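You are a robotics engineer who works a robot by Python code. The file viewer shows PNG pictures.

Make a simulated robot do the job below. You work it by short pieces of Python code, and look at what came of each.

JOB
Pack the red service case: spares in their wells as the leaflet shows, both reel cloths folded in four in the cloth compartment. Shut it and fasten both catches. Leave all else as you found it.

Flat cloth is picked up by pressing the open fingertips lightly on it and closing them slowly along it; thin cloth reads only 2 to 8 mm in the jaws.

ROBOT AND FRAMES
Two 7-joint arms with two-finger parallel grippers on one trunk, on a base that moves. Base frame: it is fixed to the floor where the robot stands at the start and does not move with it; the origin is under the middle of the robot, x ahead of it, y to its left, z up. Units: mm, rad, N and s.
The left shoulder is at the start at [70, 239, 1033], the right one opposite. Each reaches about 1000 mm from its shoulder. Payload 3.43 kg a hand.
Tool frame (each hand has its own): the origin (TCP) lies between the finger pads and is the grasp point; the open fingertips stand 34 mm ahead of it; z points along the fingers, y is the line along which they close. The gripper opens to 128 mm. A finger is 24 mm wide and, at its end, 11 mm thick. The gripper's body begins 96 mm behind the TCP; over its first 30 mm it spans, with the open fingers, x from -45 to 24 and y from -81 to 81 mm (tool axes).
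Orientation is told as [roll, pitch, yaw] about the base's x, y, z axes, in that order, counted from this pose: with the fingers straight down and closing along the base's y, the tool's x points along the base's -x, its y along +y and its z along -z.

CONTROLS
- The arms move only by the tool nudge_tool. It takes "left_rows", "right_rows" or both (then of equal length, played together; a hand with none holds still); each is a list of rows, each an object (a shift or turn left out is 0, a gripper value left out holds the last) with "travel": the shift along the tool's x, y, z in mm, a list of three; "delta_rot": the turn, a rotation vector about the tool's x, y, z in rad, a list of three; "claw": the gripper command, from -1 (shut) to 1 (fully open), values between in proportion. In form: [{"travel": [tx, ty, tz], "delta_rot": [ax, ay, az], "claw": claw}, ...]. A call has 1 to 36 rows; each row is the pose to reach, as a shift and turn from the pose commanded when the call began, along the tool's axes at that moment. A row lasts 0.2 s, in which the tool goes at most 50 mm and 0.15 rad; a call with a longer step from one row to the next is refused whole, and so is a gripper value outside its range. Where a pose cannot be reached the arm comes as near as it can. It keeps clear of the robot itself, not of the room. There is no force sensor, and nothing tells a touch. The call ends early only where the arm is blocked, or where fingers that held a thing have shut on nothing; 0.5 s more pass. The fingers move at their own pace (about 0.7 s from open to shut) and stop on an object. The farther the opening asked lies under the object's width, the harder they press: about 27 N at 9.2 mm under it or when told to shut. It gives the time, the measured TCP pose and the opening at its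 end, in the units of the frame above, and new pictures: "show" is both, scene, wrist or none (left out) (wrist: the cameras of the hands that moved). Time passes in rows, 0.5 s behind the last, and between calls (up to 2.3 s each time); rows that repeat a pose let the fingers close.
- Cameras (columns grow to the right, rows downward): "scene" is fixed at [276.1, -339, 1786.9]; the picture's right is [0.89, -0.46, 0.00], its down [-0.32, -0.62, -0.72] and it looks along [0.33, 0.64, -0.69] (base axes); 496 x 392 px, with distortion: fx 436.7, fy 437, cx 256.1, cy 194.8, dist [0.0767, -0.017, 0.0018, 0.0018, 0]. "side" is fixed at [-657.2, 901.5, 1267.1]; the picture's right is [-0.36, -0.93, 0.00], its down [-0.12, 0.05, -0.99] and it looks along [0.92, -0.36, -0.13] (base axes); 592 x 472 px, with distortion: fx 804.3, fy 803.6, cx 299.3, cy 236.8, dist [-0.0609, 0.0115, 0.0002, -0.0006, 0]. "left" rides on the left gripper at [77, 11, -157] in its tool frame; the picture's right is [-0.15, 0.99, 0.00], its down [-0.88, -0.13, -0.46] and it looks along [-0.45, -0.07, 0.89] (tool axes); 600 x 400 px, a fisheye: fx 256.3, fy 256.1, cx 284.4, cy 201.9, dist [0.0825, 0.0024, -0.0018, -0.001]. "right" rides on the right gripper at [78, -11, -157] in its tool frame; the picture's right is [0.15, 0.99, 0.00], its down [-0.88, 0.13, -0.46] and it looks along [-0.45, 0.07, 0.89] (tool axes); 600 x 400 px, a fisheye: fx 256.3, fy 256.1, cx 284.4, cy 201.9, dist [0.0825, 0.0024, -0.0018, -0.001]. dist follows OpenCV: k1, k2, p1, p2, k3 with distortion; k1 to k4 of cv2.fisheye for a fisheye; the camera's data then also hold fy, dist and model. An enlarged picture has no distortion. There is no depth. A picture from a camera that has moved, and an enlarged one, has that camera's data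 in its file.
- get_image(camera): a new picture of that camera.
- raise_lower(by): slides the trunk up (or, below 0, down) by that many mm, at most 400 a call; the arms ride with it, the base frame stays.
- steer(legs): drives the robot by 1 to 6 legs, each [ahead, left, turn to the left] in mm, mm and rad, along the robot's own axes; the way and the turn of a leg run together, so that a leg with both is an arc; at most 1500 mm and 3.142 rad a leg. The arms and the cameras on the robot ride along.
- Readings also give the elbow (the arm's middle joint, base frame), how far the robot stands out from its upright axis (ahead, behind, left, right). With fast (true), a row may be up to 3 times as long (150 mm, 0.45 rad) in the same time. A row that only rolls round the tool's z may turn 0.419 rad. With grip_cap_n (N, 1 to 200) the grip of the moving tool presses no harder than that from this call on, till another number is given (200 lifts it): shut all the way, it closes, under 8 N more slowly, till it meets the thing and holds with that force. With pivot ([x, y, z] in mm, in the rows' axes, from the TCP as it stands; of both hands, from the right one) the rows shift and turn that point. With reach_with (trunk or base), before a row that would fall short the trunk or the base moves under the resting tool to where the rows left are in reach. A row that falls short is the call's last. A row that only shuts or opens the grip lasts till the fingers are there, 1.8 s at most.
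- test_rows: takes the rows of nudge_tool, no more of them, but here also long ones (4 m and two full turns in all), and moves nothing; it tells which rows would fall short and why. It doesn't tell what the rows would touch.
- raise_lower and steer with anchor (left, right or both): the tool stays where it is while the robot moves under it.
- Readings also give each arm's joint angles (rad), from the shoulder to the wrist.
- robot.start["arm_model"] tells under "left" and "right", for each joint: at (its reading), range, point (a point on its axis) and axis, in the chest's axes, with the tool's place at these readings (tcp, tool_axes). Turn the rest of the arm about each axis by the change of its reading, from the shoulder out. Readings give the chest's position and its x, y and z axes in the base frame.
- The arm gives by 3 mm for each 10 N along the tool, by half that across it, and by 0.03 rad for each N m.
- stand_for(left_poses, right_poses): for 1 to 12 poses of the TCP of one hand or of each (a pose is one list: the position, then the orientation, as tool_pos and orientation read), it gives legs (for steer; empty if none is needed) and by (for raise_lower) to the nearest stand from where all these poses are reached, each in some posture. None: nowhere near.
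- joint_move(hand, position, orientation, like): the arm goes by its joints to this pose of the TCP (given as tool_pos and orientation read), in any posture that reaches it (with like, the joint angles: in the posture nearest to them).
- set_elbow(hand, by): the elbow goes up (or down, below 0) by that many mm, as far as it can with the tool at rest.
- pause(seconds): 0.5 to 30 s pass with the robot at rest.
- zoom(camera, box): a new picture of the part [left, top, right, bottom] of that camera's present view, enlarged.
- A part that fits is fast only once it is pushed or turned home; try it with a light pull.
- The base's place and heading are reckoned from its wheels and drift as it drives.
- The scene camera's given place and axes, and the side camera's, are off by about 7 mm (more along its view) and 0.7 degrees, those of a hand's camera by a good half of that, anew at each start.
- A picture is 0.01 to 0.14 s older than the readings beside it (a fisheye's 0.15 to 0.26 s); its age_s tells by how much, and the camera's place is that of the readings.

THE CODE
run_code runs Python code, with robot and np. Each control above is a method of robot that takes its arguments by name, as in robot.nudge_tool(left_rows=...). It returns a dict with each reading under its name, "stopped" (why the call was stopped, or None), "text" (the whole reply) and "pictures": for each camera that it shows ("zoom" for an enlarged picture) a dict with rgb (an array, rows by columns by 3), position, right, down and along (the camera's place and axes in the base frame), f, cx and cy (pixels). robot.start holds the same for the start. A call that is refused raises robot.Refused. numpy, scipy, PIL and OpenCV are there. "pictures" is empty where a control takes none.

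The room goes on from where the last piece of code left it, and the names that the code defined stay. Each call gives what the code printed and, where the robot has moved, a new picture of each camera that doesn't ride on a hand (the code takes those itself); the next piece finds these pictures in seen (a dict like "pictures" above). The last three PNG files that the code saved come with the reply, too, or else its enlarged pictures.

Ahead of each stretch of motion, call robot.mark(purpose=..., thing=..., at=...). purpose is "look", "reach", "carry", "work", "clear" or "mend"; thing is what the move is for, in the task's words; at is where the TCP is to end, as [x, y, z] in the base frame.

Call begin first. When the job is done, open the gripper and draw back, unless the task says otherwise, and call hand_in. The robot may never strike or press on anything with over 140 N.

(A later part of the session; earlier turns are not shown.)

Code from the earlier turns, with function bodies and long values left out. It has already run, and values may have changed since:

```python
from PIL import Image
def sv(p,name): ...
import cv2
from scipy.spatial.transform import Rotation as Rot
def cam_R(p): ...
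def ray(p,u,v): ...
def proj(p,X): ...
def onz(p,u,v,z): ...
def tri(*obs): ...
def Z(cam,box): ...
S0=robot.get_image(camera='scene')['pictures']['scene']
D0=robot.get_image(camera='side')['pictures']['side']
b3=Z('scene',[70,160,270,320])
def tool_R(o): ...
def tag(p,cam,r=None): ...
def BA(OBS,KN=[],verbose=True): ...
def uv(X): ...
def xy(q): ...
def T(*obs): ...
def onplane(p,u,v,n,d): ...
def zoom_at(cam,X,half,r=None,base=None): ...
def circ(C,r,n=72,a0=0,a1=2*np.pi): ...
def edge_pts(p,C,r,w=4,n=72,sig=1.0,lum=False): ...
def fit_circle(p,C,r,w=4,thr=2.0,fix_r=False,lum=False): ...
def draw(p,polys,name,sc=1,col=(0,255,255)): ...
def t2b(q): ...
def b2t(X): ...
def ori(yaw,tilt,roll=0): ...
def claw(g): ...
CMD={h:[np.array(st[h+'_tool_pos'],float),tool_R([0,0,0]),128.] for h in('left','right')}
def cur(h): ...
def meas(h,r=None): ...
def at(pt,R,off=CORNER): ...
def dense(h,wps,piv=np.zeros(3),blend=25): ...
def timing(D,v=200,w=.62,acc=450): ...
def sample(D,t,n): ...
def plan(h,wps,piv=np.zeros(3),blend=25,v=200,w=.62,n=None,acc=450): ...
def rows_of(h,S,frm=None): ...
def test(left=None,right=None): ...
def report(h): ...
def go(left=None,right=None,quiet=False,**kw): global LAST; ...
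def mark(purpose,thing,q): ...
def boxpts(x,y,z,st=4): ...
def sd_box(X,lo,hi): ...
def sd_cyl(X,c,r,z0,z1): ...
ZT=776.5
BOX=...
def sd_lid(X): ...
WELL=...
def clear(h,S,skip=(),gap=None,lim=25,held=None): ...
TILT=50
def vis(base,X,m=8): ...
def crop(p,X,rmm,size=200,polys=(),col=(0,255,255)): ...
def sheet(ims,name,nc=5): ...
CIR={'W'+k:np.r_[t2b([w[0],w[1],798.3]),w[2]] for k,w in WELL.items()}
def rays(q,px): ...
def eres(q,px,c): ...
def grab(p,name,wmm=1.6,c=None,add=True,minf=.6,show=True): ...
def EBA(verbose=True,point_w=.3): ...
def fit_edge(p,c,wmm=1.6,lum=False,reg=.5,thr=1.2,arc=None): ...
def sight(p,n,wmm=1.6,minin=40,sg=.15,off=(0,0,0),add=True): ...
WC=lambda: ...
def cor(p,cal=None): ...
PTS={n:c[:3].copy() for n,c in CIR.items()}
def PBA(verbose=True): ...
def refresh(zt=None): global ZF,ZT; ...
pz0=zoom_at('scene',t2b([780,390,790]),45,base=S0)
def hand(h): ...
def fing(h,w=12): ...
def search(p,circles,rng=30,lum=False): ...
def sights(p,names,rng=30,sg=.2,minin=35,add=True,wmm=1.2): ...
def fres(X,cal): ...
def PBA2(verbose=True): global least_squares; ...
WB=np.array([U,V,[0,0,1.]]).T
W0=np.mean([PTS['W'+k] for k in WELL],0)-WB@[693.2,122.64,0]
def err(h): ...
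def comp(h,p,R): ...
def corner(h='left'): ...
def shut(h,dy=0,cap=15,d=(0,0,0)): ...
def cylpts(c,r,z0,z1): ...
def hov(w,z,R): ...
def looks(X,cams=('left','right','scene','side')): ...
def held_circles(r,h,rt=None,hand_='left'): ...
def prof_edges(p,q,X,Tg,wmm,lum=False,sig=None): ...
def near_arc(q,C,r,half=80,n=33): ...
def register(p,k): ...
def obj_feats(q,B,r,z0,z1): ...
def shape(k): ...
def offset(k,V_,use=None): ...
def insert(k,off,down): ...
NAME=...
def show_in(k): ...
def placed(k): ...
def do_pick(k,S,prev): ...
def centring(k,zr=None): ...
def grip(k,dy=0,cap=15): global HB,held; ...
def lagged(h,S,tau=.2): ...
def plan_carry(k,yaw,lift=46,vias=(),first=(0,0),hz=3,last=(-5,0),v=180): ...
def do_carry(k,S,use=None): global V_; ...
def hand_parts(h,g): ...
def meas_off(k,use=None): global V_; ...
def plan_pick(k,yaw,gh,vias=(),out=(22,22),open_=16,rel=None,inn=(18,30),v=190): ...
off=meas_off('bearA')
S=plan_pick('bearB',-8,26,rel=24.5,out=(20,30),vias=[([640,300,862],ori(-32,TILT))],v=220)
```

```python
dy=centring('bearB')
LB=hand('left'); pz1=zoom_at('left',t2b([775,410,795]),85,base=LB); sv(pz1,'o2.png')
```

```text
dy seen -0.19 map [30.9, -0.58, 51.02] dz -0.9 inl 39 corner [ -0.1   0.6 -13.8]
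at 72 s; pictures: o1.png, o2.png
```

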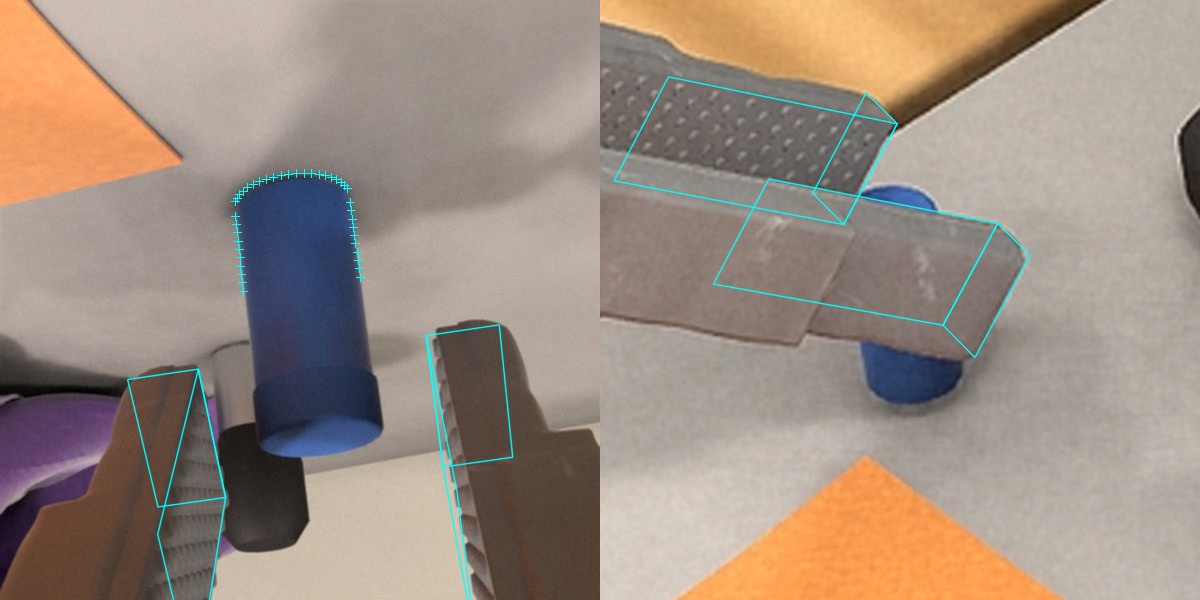

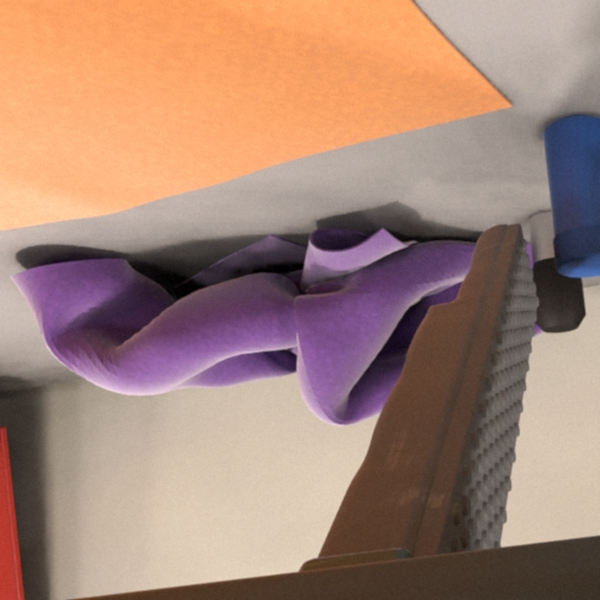

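```python
grip('bearB',0)
S=plan_carry('bearB',-56,lift=46,vias=[([655,300,ZT+58],ori(-34,TILT)),([648,190,ZT+52],ori(-48,TILT))],first=(-10,0),last=(0,4),v=200)
mark('carry',NAME['bearB'],S[-1][0]); r=go(S)
```

```text
left tcp [695.1 522.6 834.2] err [-1.1  0.5  1.1] rot err mrad [-0.8  3.8  0.4] gap 17.6 elbow [ 288.9  784.3 1080. ] q [1.819, 1.037, -2.035, 1.977, 0.738, -0.792, 1.239]
gap 17.6 HB [30.9  0.  51.1]
56 rows; near: [(2.2, 'held', 'foam', 17), (16.1, 'held', 'bearA', 17), (18.7, 'held', 'wL', 43), (18.9, 'finger', 'bearA', 17), (19.8, 'finger', 'purple', 18), (24.8, 'finger', 'wF', 17)]
every row is in reach
left tcp [637.9 122.5 858.4] err [-1.2 -0.3  0.7] rot err mrad [ 2.2 -3.9  0.1] gap 17.6 elbow [ 440.4  578.9 1126. ] q [1.836, 0.424, -1.986, 1.878, 1.004, -0.485, 0.918]
at 77 s; pictures: scene, side
```

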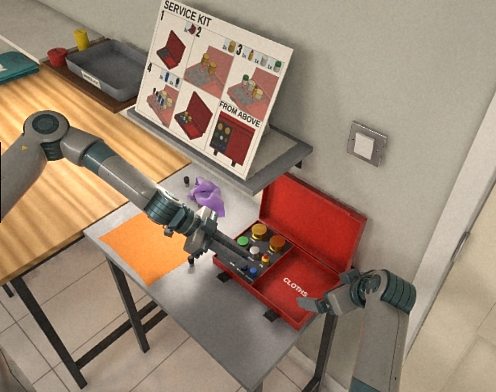

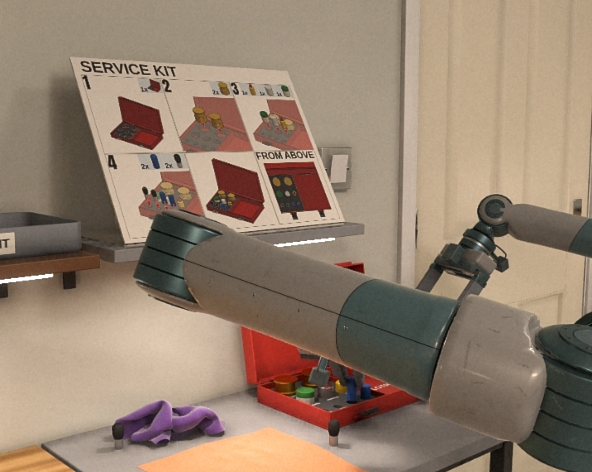

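```python
off=meas_off('bearB')
```

```text
left shift [-0.15, 0.42] 45
  right shift [-0.29, -1.4] 34
  scene shift [0.0, 0.0] 0
  side shift [0.0, 0.0] 0
  inliers {'left': (40, 41), 'right': (8, 17), 'scene': (17, 34), 'side': (36, 40)}
offset from well [0.01, 0.08, 3.84] by readings [0.09, -0.15, 2.93]
at 77 s; pictures: o1.png
```

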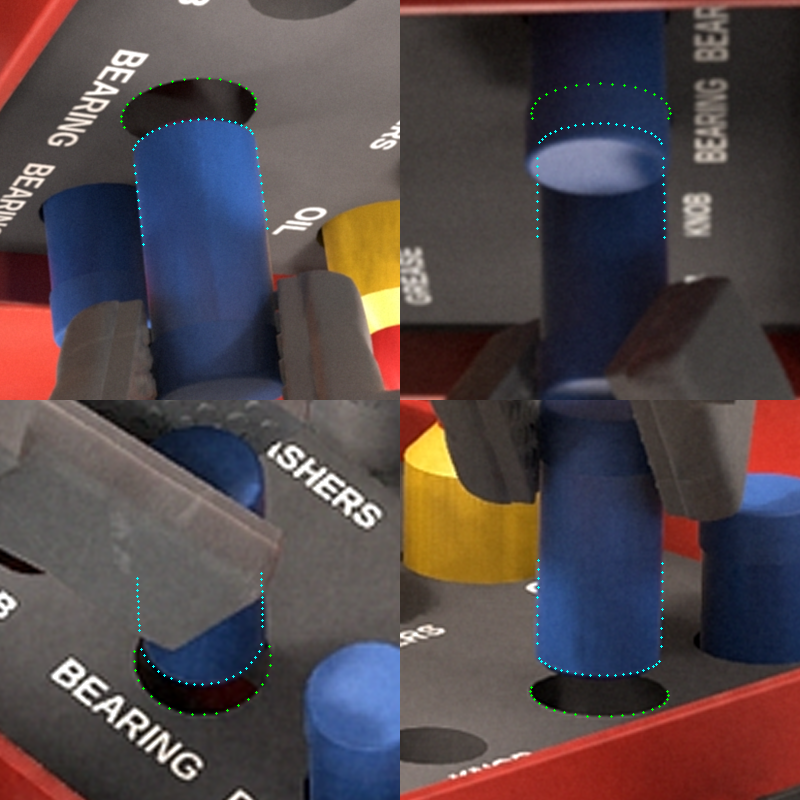

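```python
r=insert('bearB',off*0,21.0); V2=show_in('bearB')
placed('bearB')
WELL['knobA'],WELL['knobB']=WELL['knobB'],WELL['knobA']; CIR['WknobA'],CIR['WknobB']=CIR['WknobB'],CIR['WknobA']
S=plan_pick('knobA',-52,25.5,rel=25,out=(20,28))
```

```text
left tcp [638.3 122.4 838.1] err [-0.9 -0.4  1.4] rot err mrad [ 1.4 -4.5 -1.9] gap 17.6 elbow [ 444.8  579.3 1106. ] q [1.784, 0.426, -1.974, 1.871, 0.948, -0.496, 0.932]
bottom by readings [  0.5  -0.4 -17.3]
41 rows; near: [(2.6, 'finger', 'bearB', 17), (5.4, 'finger', 'bearA', 0), (7.2, 'finger', 'foam', 0), (7.2, 'finger', 'knobA', 12), (10.4, 'finger', 'wF', 14)]
every row is in reach
at 79 s; pictures: scene, side, o1.png
```

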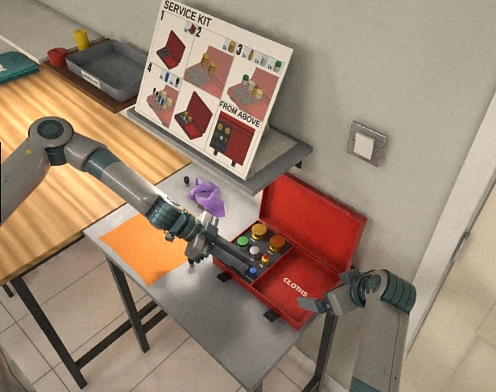

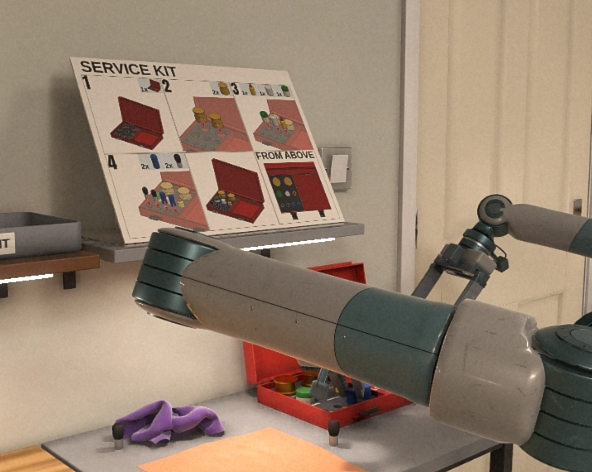

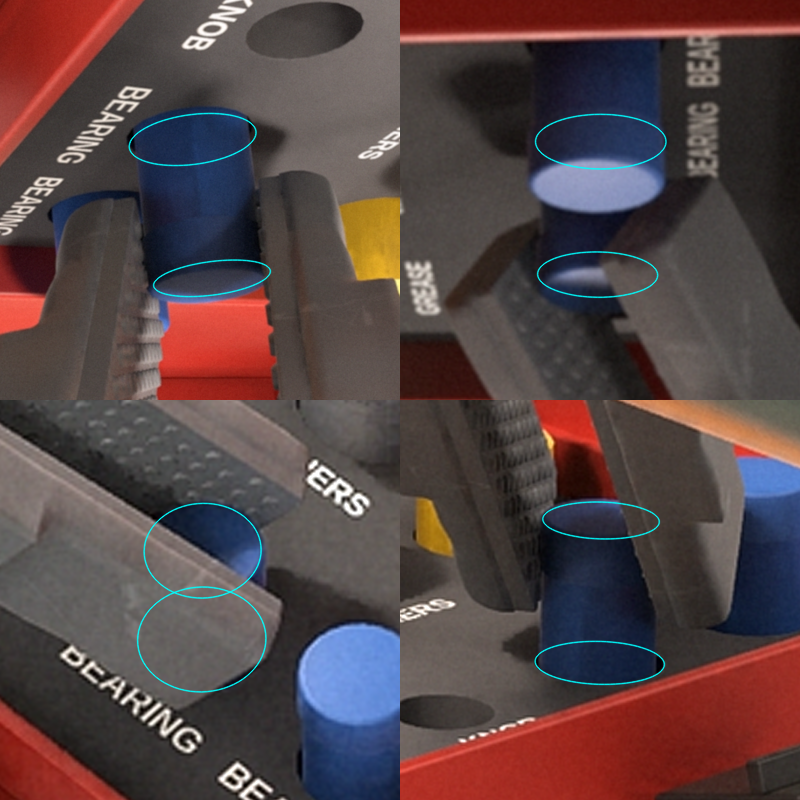

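```python
do_pick('knobA',S,'bearB')
```

```text
left tcp [552.5 247.3 833.4] err [-1.5  0.4  0.8] rot err mrad [ 0.5 -1.2 -2.6] gap 34.9 elbow [ 373.   708.4 1085. ] q [1.772, 0.773, -1.969, 2.258, 0.756, -0.635, 1.037]
at 83 s; pictures: scene, side
```

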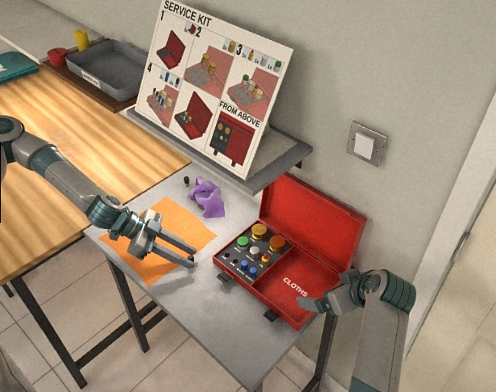

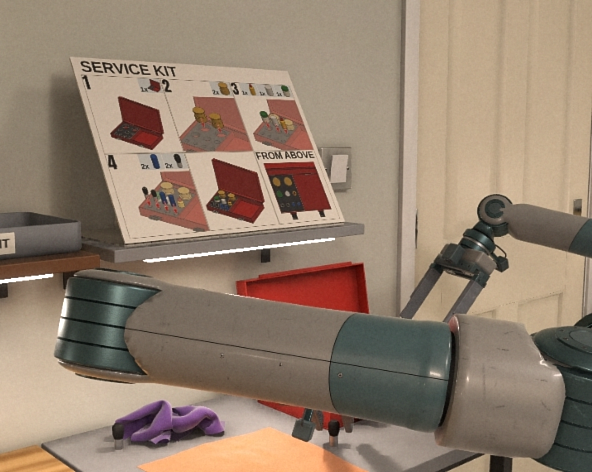

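```python
dy=centring('knobA')
```

```text
dy seen 0.05 map [30.26, 0.12, 50.76] dz 0.65 inl 38 corner [ -0.4   0.3 -16.5]
at 83 s; pictures: o1.png
```

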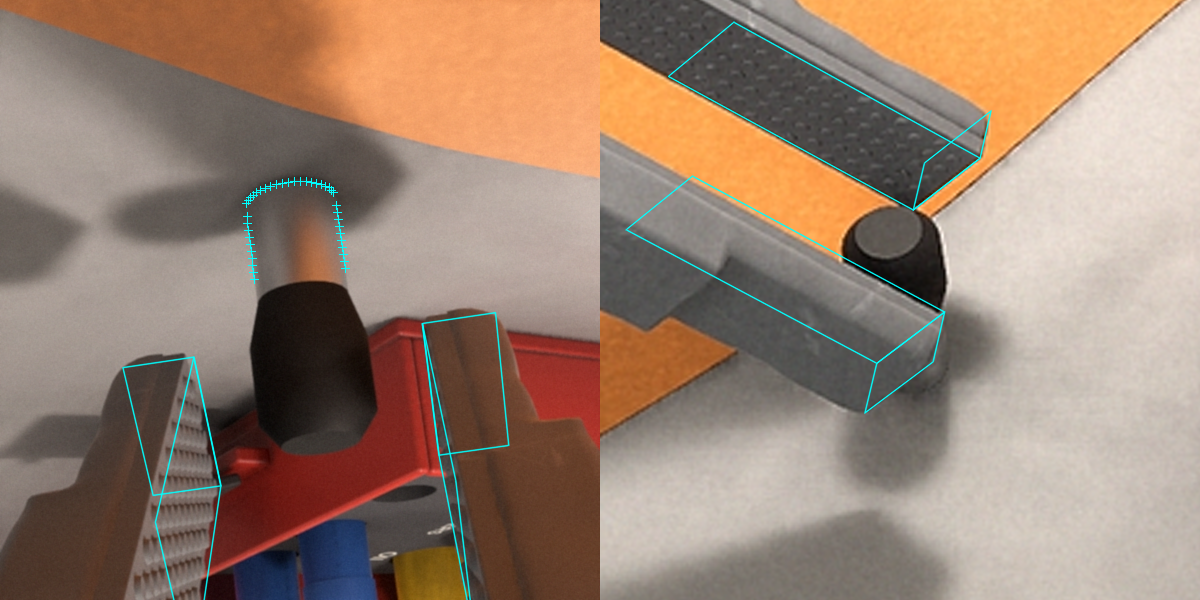

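```python
grip('knobA',0)
S=plan_carry('knobA',-56,lift=46,last=(-2,3),v=130)
mark('carry',NAME['knobA'],S[-1][0]); r=go(S)
```

```text
left tcp [552.7 247.4 833.5] err [-1.2  0.5  0.9] rot err mrad [ 2.1  3.3 -3.7] gap 16.9 elbow [ 373.6  707.1 1086. ] q [1.775, 0.771, -1.972, 2.257, 0.763, -0.634, 1.033]
gap 16.9 HB [30.2  0.  50.9]
35 rows; near: [(2.2, 'held', 'foam', 10), (11.9, 'held', 'wF', 22), (11.9, 'held', 'wL', 22), (16.1, 'held', 'bearB', 10), (18.6, 'finger', 'bearB', 10), (24.2, 'finger', 'wF', 10)]
every row is in reach
left tcp [637.4 156.6 857.7] err [-1.6 -0.5  0.7] rot err mrad [ 2.8 -1.2  0.8] gap 16.9 elbow [ 427.9  607.4 1128. ] q [1.852, 0.496, -2.011, 1.913, 1.037, -0.459, 0.86]
at 87 s; pictures: scene, side
```

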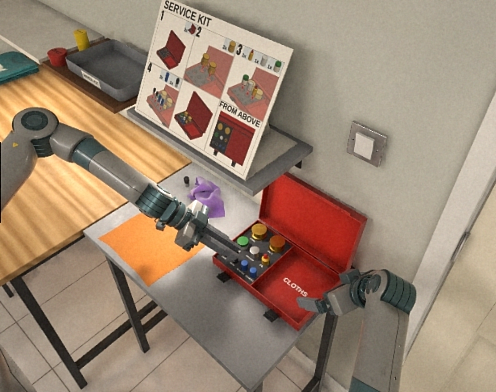

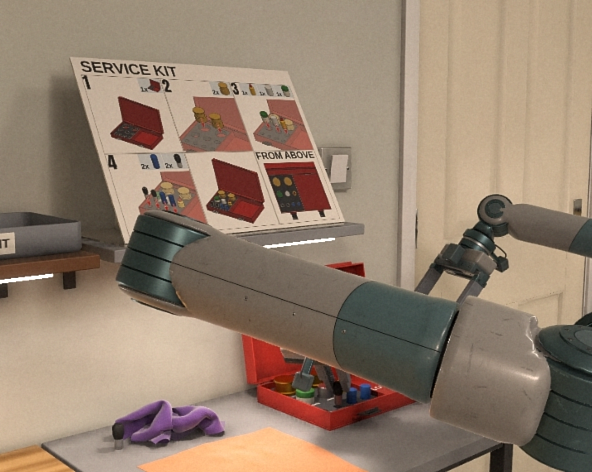

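```python
off=meas_off('knobA',use=('left','scene','side'))
```

```text
left shift [-0.41, -0.27] 45
  scene shift [0.0, 0.0] 0
  side shift [0.0, 0.0] 0
  inliers {'left': (21, 38), 'scene': (25, 33), 'side': (36, 40)}
offset from well [-0.28, -0.5, 3.75] by readings [-0.38, -0.37, 2.9]
at 87 s; pictures: o1.png
```

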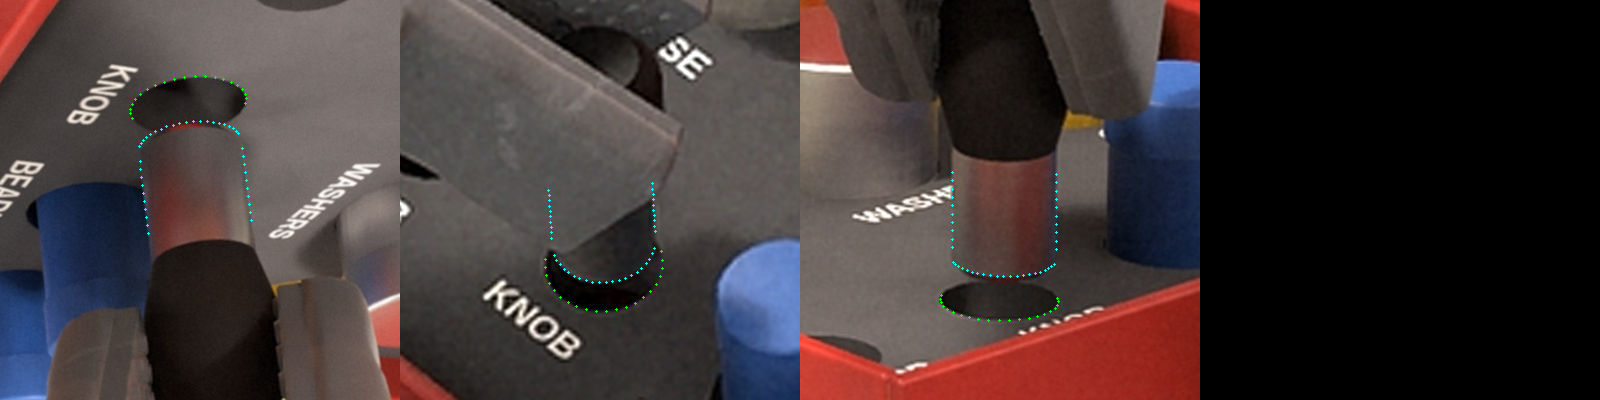

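```python
r=insert('knobA',off,20.7); V2=show_in('knobA')
placed('knobA')
for nm,u,v,z in[('fold',180,86,800),('fold',172,110,790),('tip2',170,130,780),('l',150,165,795),('l',160,145,800)]: print(nm,b2t(onz(cor(pz0),u,v,z)))
BOX['purple']=((735,315,ZT),(850,455,818)); BOX['purple2']=((790,455,ZT),(830,482,805))
S=plan_pick('knobB',-30,25.5,rel=24.5,out=(20,30),vias=[([690,380,858],ori(-38,TILT))],v=220,open_=14)
```

```text
left tcp [637.9 156.8 837.4] err [-1.3 -0.8  1.1] rot err mrad [ 2.8 -1.2  0.8] gap 16.9 elbow [ 432.   606.8 1112. ] q [1.81, 0.494, -2.012, 1.906, 0.97, -0.457, 0.892]
bottom by readings [  0.1  -0.1 -17.4]
fold [811.1 486.4 800. ]
fold [799.6 482.5 790. ]
tip2 [793.1 478.5 780. ]
l [754.6 450.9 795. ]
l [767.2 455.3 800. ]
56 rows; near: [(1.8, 'finger', 'knobA', 0), (5.7, 'finger', 'bearB', 0), (6.5, 'finger', 'knobB', 17), (6.8, 'finger', 'foam', 0), (8.0, 'finger', 'purple', 17), (10.4, 'finger', 'wF', 19)]
every row is in reach
at 88 s; pictures: scene, side, o1.png
```

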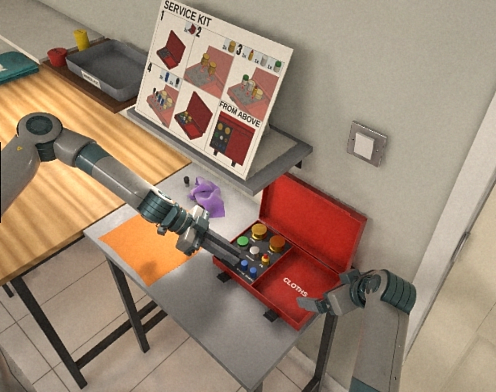

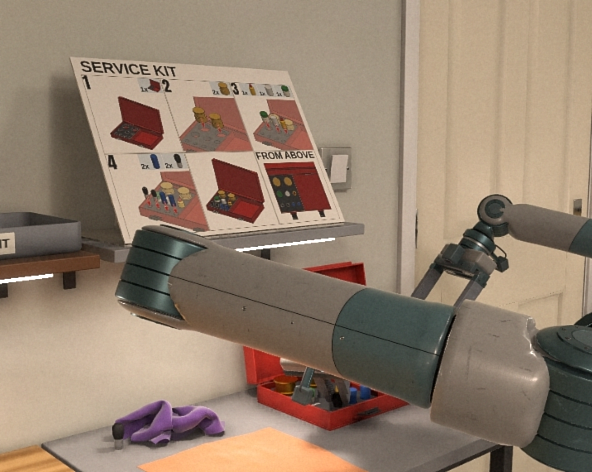

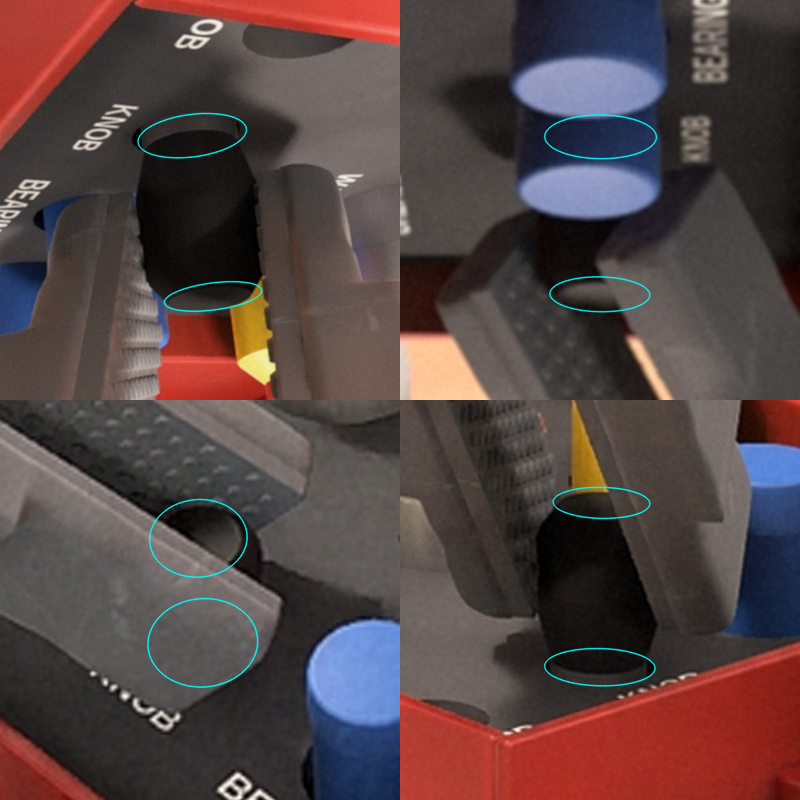

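```python
S=plan_pick('knobB',-30,25.5,rel=25.5,out=(20,30),vias=[([690,380,858],ori(-38,TILT))],v=220,open_=14); do_pick('knobB',S,'knobA')
```

```text
56 rows; near: [(2.3, 'finger', 'knobA', 0), (5.7, 'finger', 'bearB', 0), (6.5, 'finger', 'knobB', 17), (6.8, 'finger', 'foam', 0), (8.0, 'finger', 'purple', 17), (10.1, 'finger', 'wF', 19)]
every row is in reach
left tcp [756.3 502.2 833.6] err [-1.1 -0.7  1. ] rot err mrad [ 4.8 -3.2 -0.2] gap 33.1 elbow [ 319.9  759.3 1093. ] q [1.85, 0.935, -2.119, 1.646, 1.45, -0.38, 0.323]
at 94 s; pictures: scene, side
```

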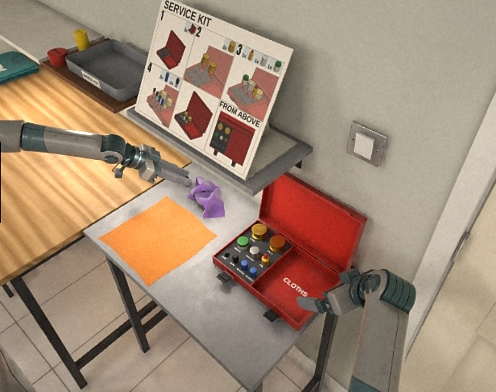

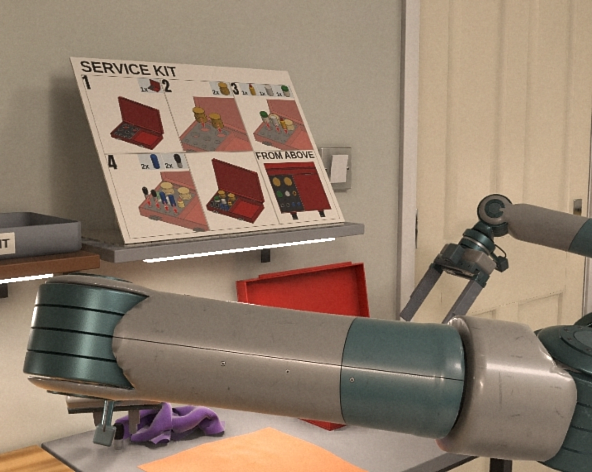

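```python
dy=centring('knobB')
LB2=hand('left'); pz2=zoom_at('left',t2b([775,420,795]),85,base=LB2); sv(pz2,'o2.png')
```

```text
dy seen -0.98 map [30.99, 0.32, 50.2] dz 1.44 inl 31 corner [  0.1  -0.6 -16.3]
at 94 s; pictures: o1.png, o2.png
```

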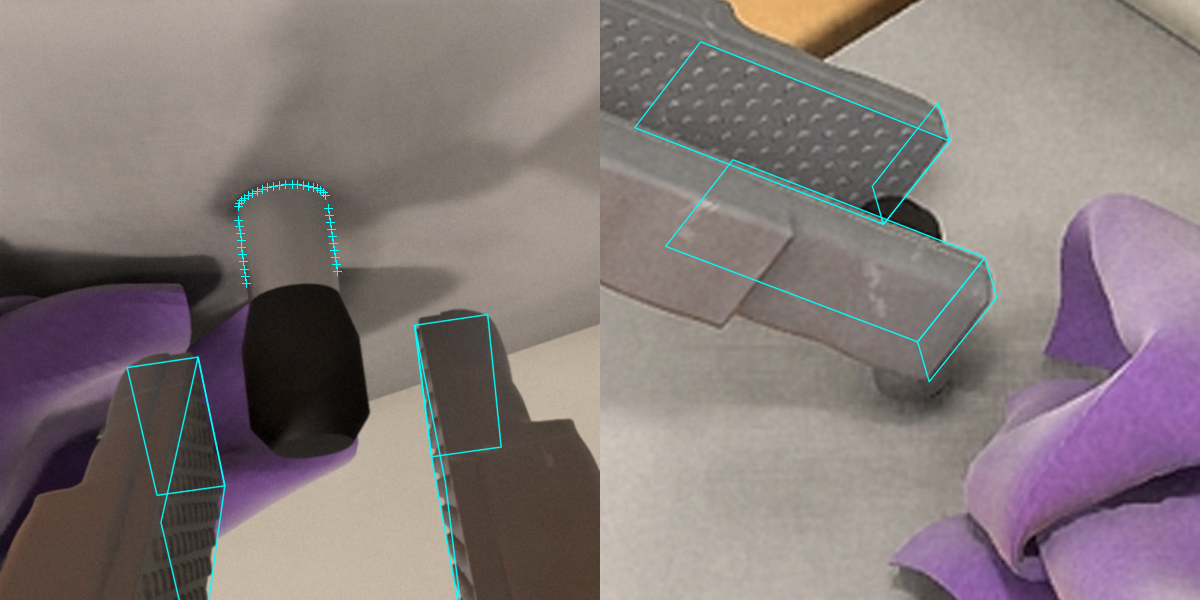

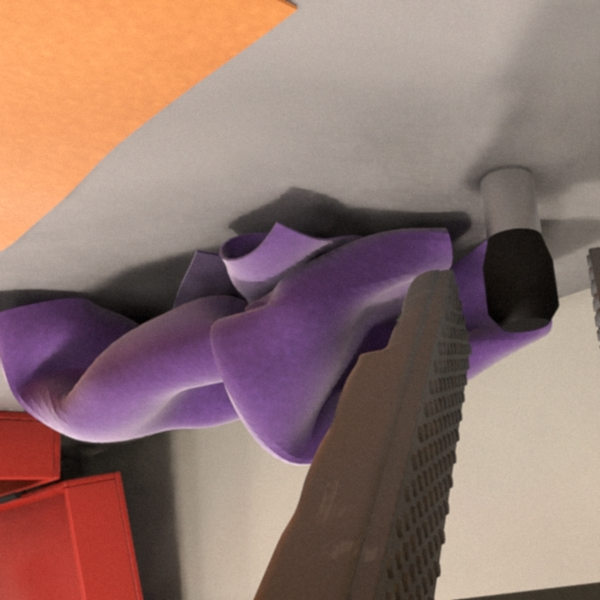

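```python
grip('knobB',-0.9)
S=plan_carry('knobB',-57,lift=45,vias=[([680,400,ZT+52],ori(-38,TILT))],first=(-18,8),last=(-1,4),v=190)
```

```text
left tcp [756.4 501.7 833.6] err [-0.5 -0.5  1. ] rot err mrad [ 3.6 -0.2 -1.3] gap 16.9 elbow [ 320.8  758.9 1093. ] q [1.85, 0.935, -2.119, 1.644, 1.459, -0.384, 0.316]
gap 16.9 HB [31.1  0.  50. ]
50 rows; near: [(2.2, 'held', 'foam', 15), (4.0, 'held', 'wL', 45), (5.8, 'held', 'purple', 26), (11.8, 'held', 'purple2', 16), (13.5, 'finger', 'purple', 16), (15.1, 'held', 'knobA', 15), (16.1, 'finger', 'knobA', 15), (16.3, 'finger', 'purple2', 16), (18.3, 'finger', 'wL', 15), (22.6, 'wrist', 'shelf2', 2)]
every row is in reach
at 95 s; pictures: scene, side
```

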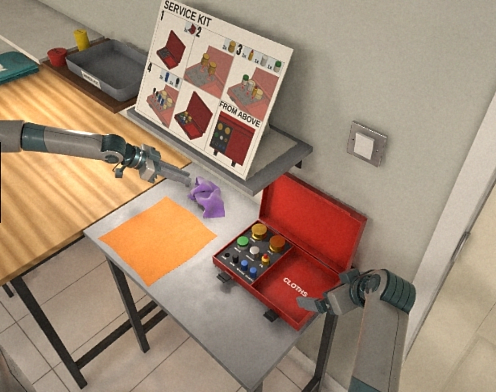

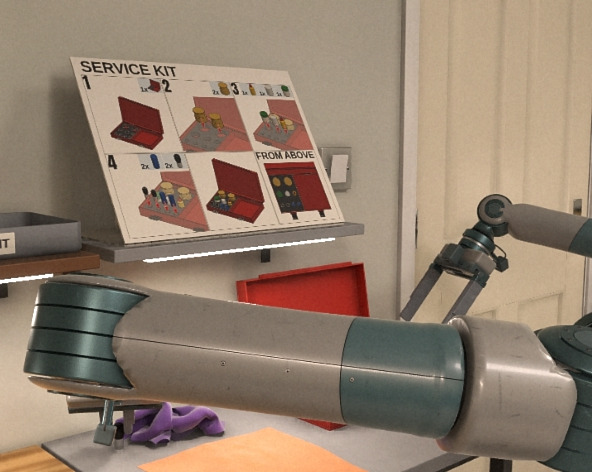

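```python
S=plan_carry('knobB',-57,lift=53,vias=[([680,400,ZT+58],ori(-38,TILT))],first=(-26,10),last=(0,-1),v=180)
mark('carry',NAME['knobB'],S[-1][0]); r=go(S)
```

```text
56 rows; near: [(2.2, 'held', 'foam', 17), (8.8, 'held', 'wL', 52), (11.9, 'held', 'purple2', 18), (13.5, 'finger', 'purple', 18), (13.8, 'held', 'purple', 29), (14.6, 'held', 'knobA', 15), (16.1, 'finger', 'knobA', 17), (16.3, 'finger', 'purple2', 18), (18.3, 'finger', 'wL', 17), (22.4, 'wrist', 'shelf2', 3)]
every row is in reach
left tcp [638.7 188.4 858.3] err [-1.3 -0.9  1.2] rot err mrad [ 5.5 -1.8 -1.5] gap 16.9 elbow [ 415.3  638.1 1118. ] q [1.833, 0.576, -1.988, 1.923, 1.152, -0.45, 0.679]
at 99 s; pictures: scene, side
```

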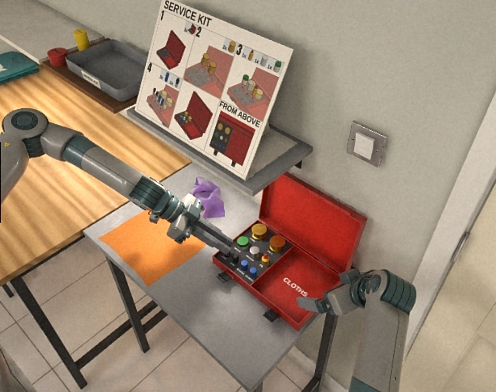

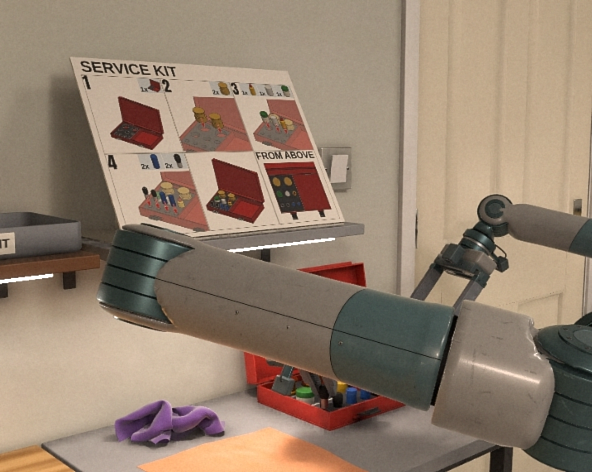

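```python
off=meas_off('knobB',use=('left','scene','side'))
```

```text
left shift [-0.39, 1.01] 13
  scene shift [0.0, 0.0] 0
  side shift [0.0, 0.0] 0
  inliers {'left': (30, 37), 'scene': (27, 33), 'side': (21, 33)}
offset from well [0.6, -1.33, 3.74] by readings [-0.07, -0.57, 3.32]
at 99 s; pictures: o1.png
```

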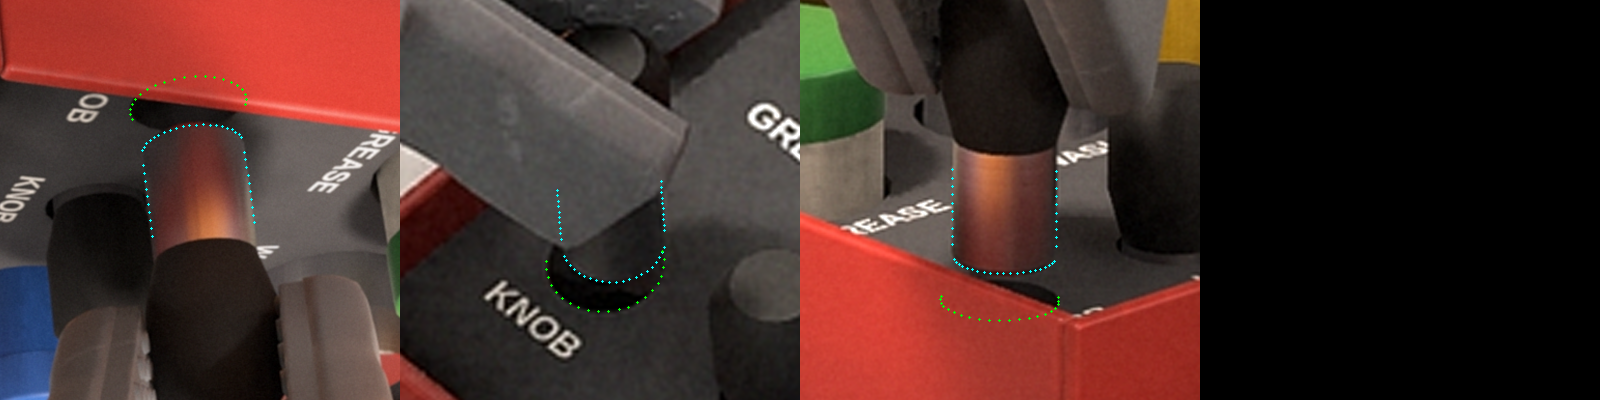

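```python
r=insert('knobB',off,20.6); V2=show_in('knobB'); placed('knobB')
for n in('orN','orFR','orFL'): print(n,b2t(PTS[n]))
print('orNL',b2t(onz(cor(b3),73,189,779.6)))
def topview(p,z,u0=400,u1=900,v0=150,v1=620,sc=2,grid=50,name=None):
    q=cor(p); uu,vv=np.meshgrid(np.arange(u1,u0,-1/sc),np.arange(v1,v0,-1/sc),indexing='ij')
    X=np.stack([uu.ravel(),vv.ravel(),np.full(uu.size,z)],1)@WB.T+W0; A=proj(q,X).astype(np.float32)
    im=cv2.remap(p['rgb'],A[:,0].reshape(uu.shape),A[:,1].reshape(uu.shape),cv2.INTER_CUBIC); ov=im.copy()
    for u in range(int(np.ceil(u0/grid))*grid,u1,grid): y=int((u1-u)*sc); cv2.line(ov,(0,y),(im.shape[1],y),(0,255,255),1); cv2.putText(im,str(u),(2,y-2),0,.4,(0,0,0),1)
    for v in range(int(np.ceil(v0/grid))*grid,v1,grid): x=int((v1-v)*sc); cv2.line(ov,(x,0),(x,im.shape[0]),(0,255,255),1); cv2.putText(im,str(v),(x+2,12),0,.4,(0,0,0),1)
    im=cv2.addWeighted(im,.75,ov,.25,0)
    if name: Image.fromarray(im).save(name)
    return im
topview(b3,779.6,name='o2.png');
```

```text
left tcp [638.2 190.6 837.4] err [-1.2  0.1  0.9] rot err mrad [ 4.5 -0.2 -2.8] gap 16.9 elbow [ 417.7  641.5 1099. ] q [1.782, 0.585, -1.977, 1.922, 1.091, -0.452, 0.696]
bottom by readings [ -0.7   1.6 -17.6]
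orN [437.8 265.5 779.5]
orFR [688.6 259.8 779.8]
orFL [695.2 508.  779.6]
orNL [442.8 515.1 779.6]
at 101 s; pictures: scene, side, o1.png, o2.png
```

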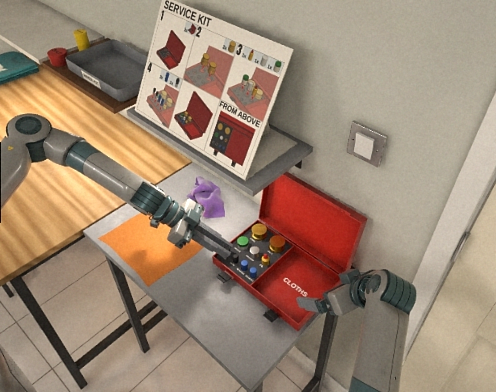

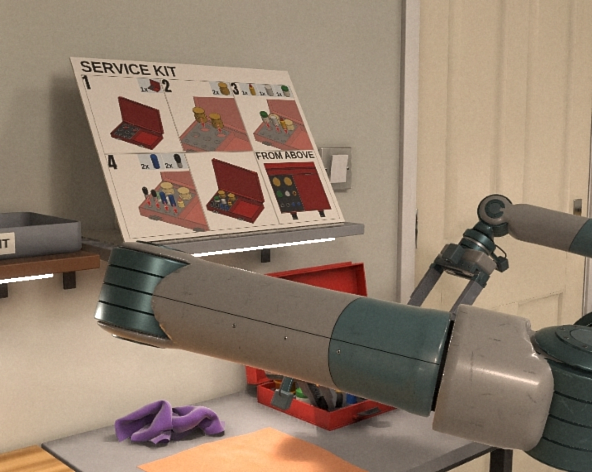

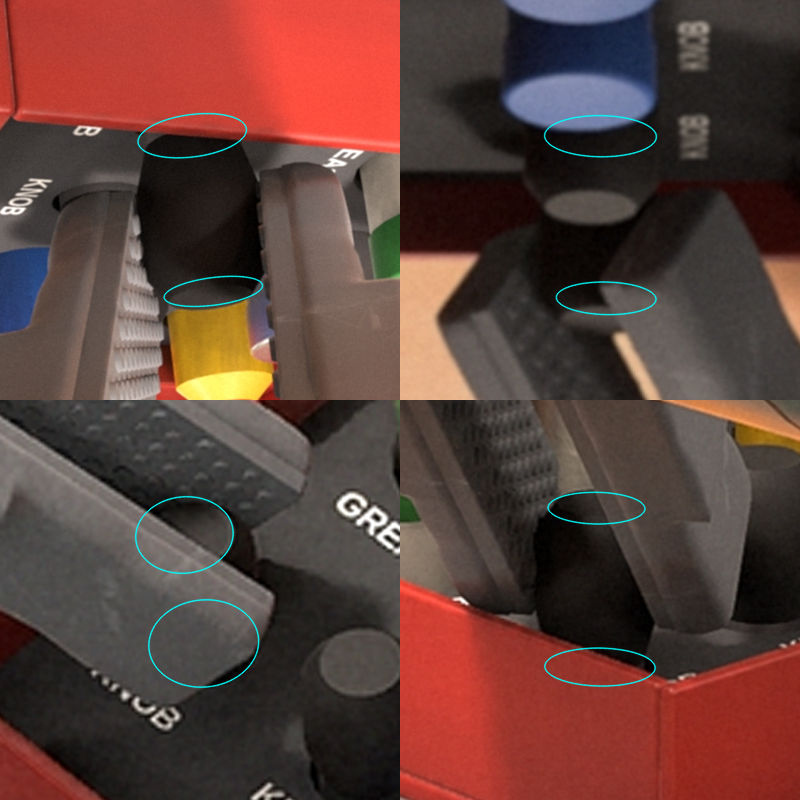

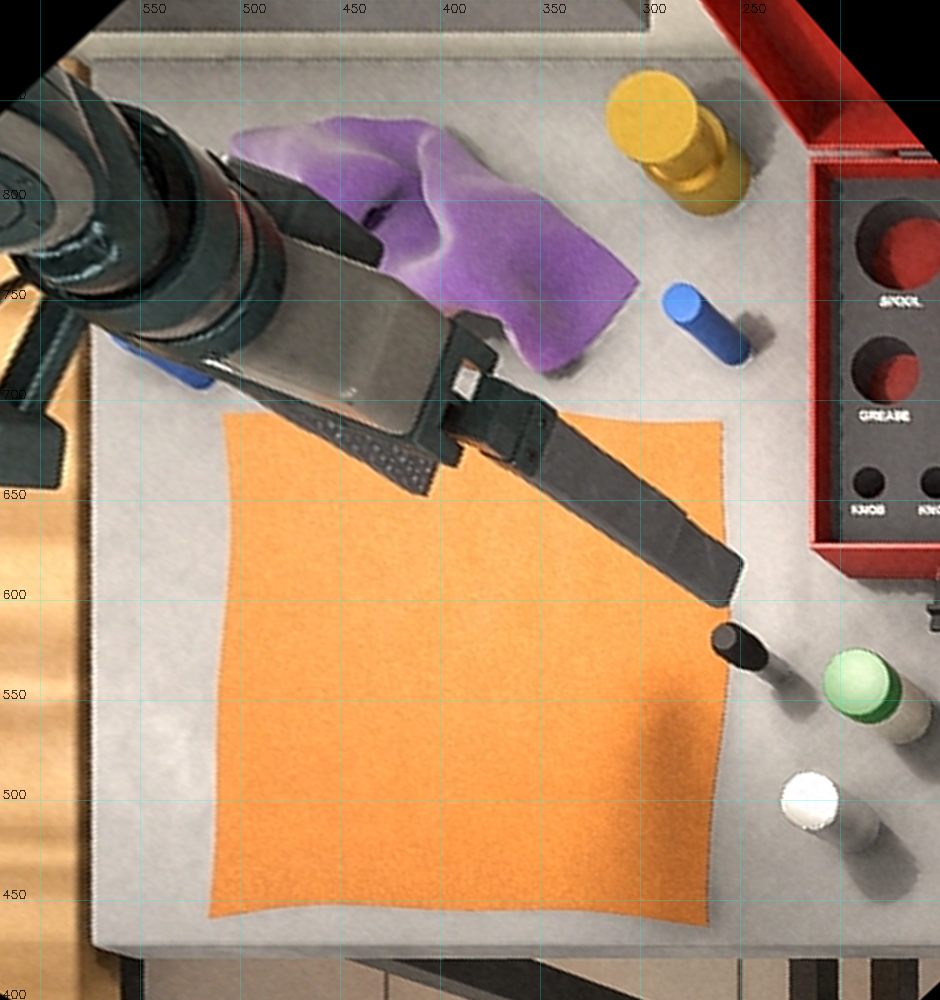

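```python
TIP=np.array([0,0,34.])
def lean(R,deg,axis=(0,1,0)): return Rot.from_rotvec(-np.radians(deg)*np.array(axis,float)).as_matrix()@R   # about v: fingers point away from the robot
def mutual(SL,SR):
    n=max(len(SL),len(SR)); best=(1e9,)
    for i in range(n):
        a=SL[min(i,len(SL)-1)]; b=SR[min(i,len(SR)-1)]
        A={k:(q[::max(1,len(q)//250)]@a[1].T+a[0],r) for k,(q,r) in hand_parts('left',a[2]).items()}; B={k:(q[::max(1,len(q)//250)]@b[1].T+b[0],r) for k,(q,r) in hand_parts('right',b[2]).items()}
        for k,(X,r) in A.items():
            for m,(Y,s) in B.items():
                d=np.linalg.norm(X[:,None]-Y[None],axis=2).min()-r-s
                if d<best[0]: best=(round(float(d),1),k,m,i)
    print('hands apart',best)
ERRH={'left':np.array([-1.1,0,.8]),'right':np.array([-1.,.4,.9])}
def tip(h,q,R): return at(q,R,TIP)-ERRH[h]
def tips(h):
    p,R=meas(h); c,Rc,_=cur(h); return p+R@TIP, c+Rc@TIP
RL=ori(-90,0); RR=ori(90,0)
p,R,_=cur('left'); rel=24.5
p0=list(CMD['left']); CMD['left'][2]=rel
SL=plan('left',[(p+R@[0,0,-20]+[0,0,30],R,rel),(tip('left',[569,490,835],RL),RL,40),(tip('left',[569.5,497,777.6],RL),RL,40)],blend=[12,25],v=[90,200,50],acc=330); CMD['left']=p0
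SR=plan('right',[(tip('right',[575,30,880],ori(82,18)),ori(82,18),70),(tip('right',[564,262,840],RR),RR,40),(tip('right',[564,270,777.6],RR),RR,40)],blend=[60,25],v=[200,200,50],acc=330)
n=max(len(SL),len(SR)); print(len(SL),len(SR))
clear('left',SL,skip=['table']); clear('right',SR,skip=['table']); mutual(SL,SR); test(SL+[SL[-1]]*(n-len(SL)),SR+[SR[-1]]*(n-len(SR)))
```

```text
19 20
19 rows; near: [(2.1, 'finger', 'knobB', 0), (3.5, 'finger', 'wL', 0), (9.4, 'finger', 'knobA', 0), (12.6, 'finger', 'wF', 0), (12.9, 'finger', 'foam', 0), (17.7, 'finger', 'green', 0)]
20 rows; near: [(10.7, 'body', 'shelf', 7)]
hands apart (115.5, 'wrist', 'wrist', 19)
every row is in reach
at 101 s; pictures: scene, side
```

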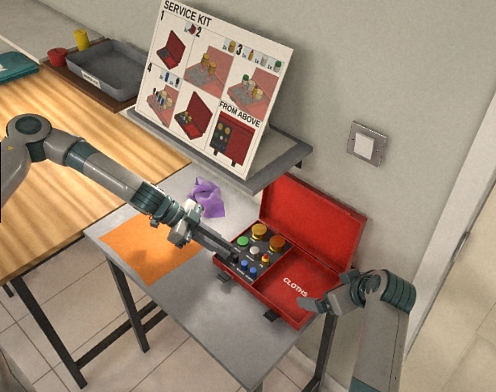

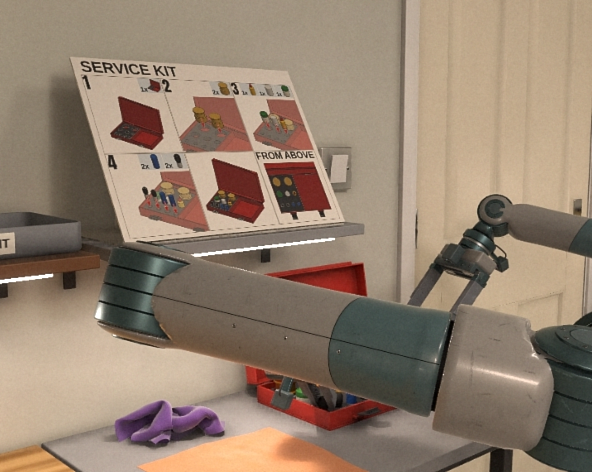

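```python
SR=plan('right',[(tip('right',[545,30,875],ori(82,18)),ori(82,18),70),(tip('right',[560,262,835],RR),RR,40),(tip('right',[564,270,777.6],RR),RR,40)],blend=[60,25],v=[200,200,50],acc=330)
clear('right',SR+lagged('right',SR),skip=['table'],lim=30)
mark('clear','knob',p); go([(p,R,rel)],quiet=True)
mark('reach','orange reel cloth',SL[-1][0]); r=go(SL,SR)
for h in('left','right'): print(h,*tips(h))
```

```text
62 rows; near: [(18.4, 'body', 'shelf', 37)]
left tcp [569.2 497.8 815.4] err [-1.4  0.8  4.6] rot err mrad [-2.  -2.   0.1] gap 37.8 elbow [ 337.4  729.9 1144. ] q [2.0, 0.836, -2.133, 1.834, 1.789, -1.274, -0.679]
right tcp [563.9 272.1 815.4] err [-1.1  2.5  4.7] rot err mrad [-2.  -0.   1.5] gap 39.6 elbow [ 470.9  -52.9 1083. ] q [1.698, 0.086, -1.691, 1.504, 1.702, -1.471, -0.171]
left [569.3 497.8 781.4] [570.6 497.  776.8]
right [563.9 272.  781.4] [565.  269.6 776.7]
at 106 s; pictures: scene, side
```

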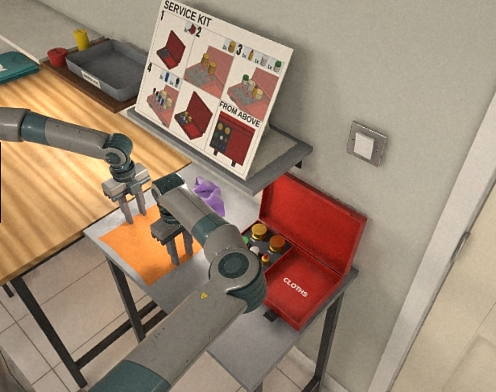

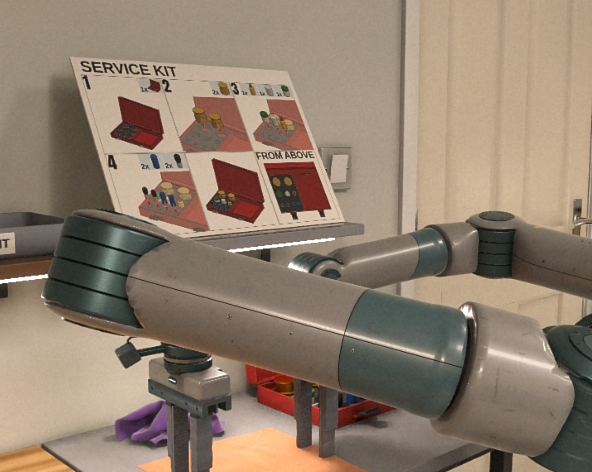

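```python
def hz(h,half=80,pt=None):
    b=hand(h); p,R=meas(h); return zoom_at(h,t2b(p+R@TIP if pt is None else pt),half,base=b)
def sz(q,half=70): return zoom_at('scene',t2b(q),half,base=S0)
def dz(q,half=90): return zoom_at('side',t2b(q),half,base=D0)
def pad(im,n=600):
    s=n/max(im.shape[:2]); im=cv2.resize(im,None,fx=s,fy=s,interpolation=cv2.INTER_CUBIC); M=np.zeros((n,n,3),np.uint8); M[:im.shape[0],:im.shape[1]]=im[:n,:n]; return M
sheet([hz('left')['rgb'],hz('right')['rgb'],pad(sz([570,385,790],90)['rgb']),pad(sz([700,125,800],50)['rgb'])],'o1.png',2)
```

```text
at 106 s; pictures: o1.png
```

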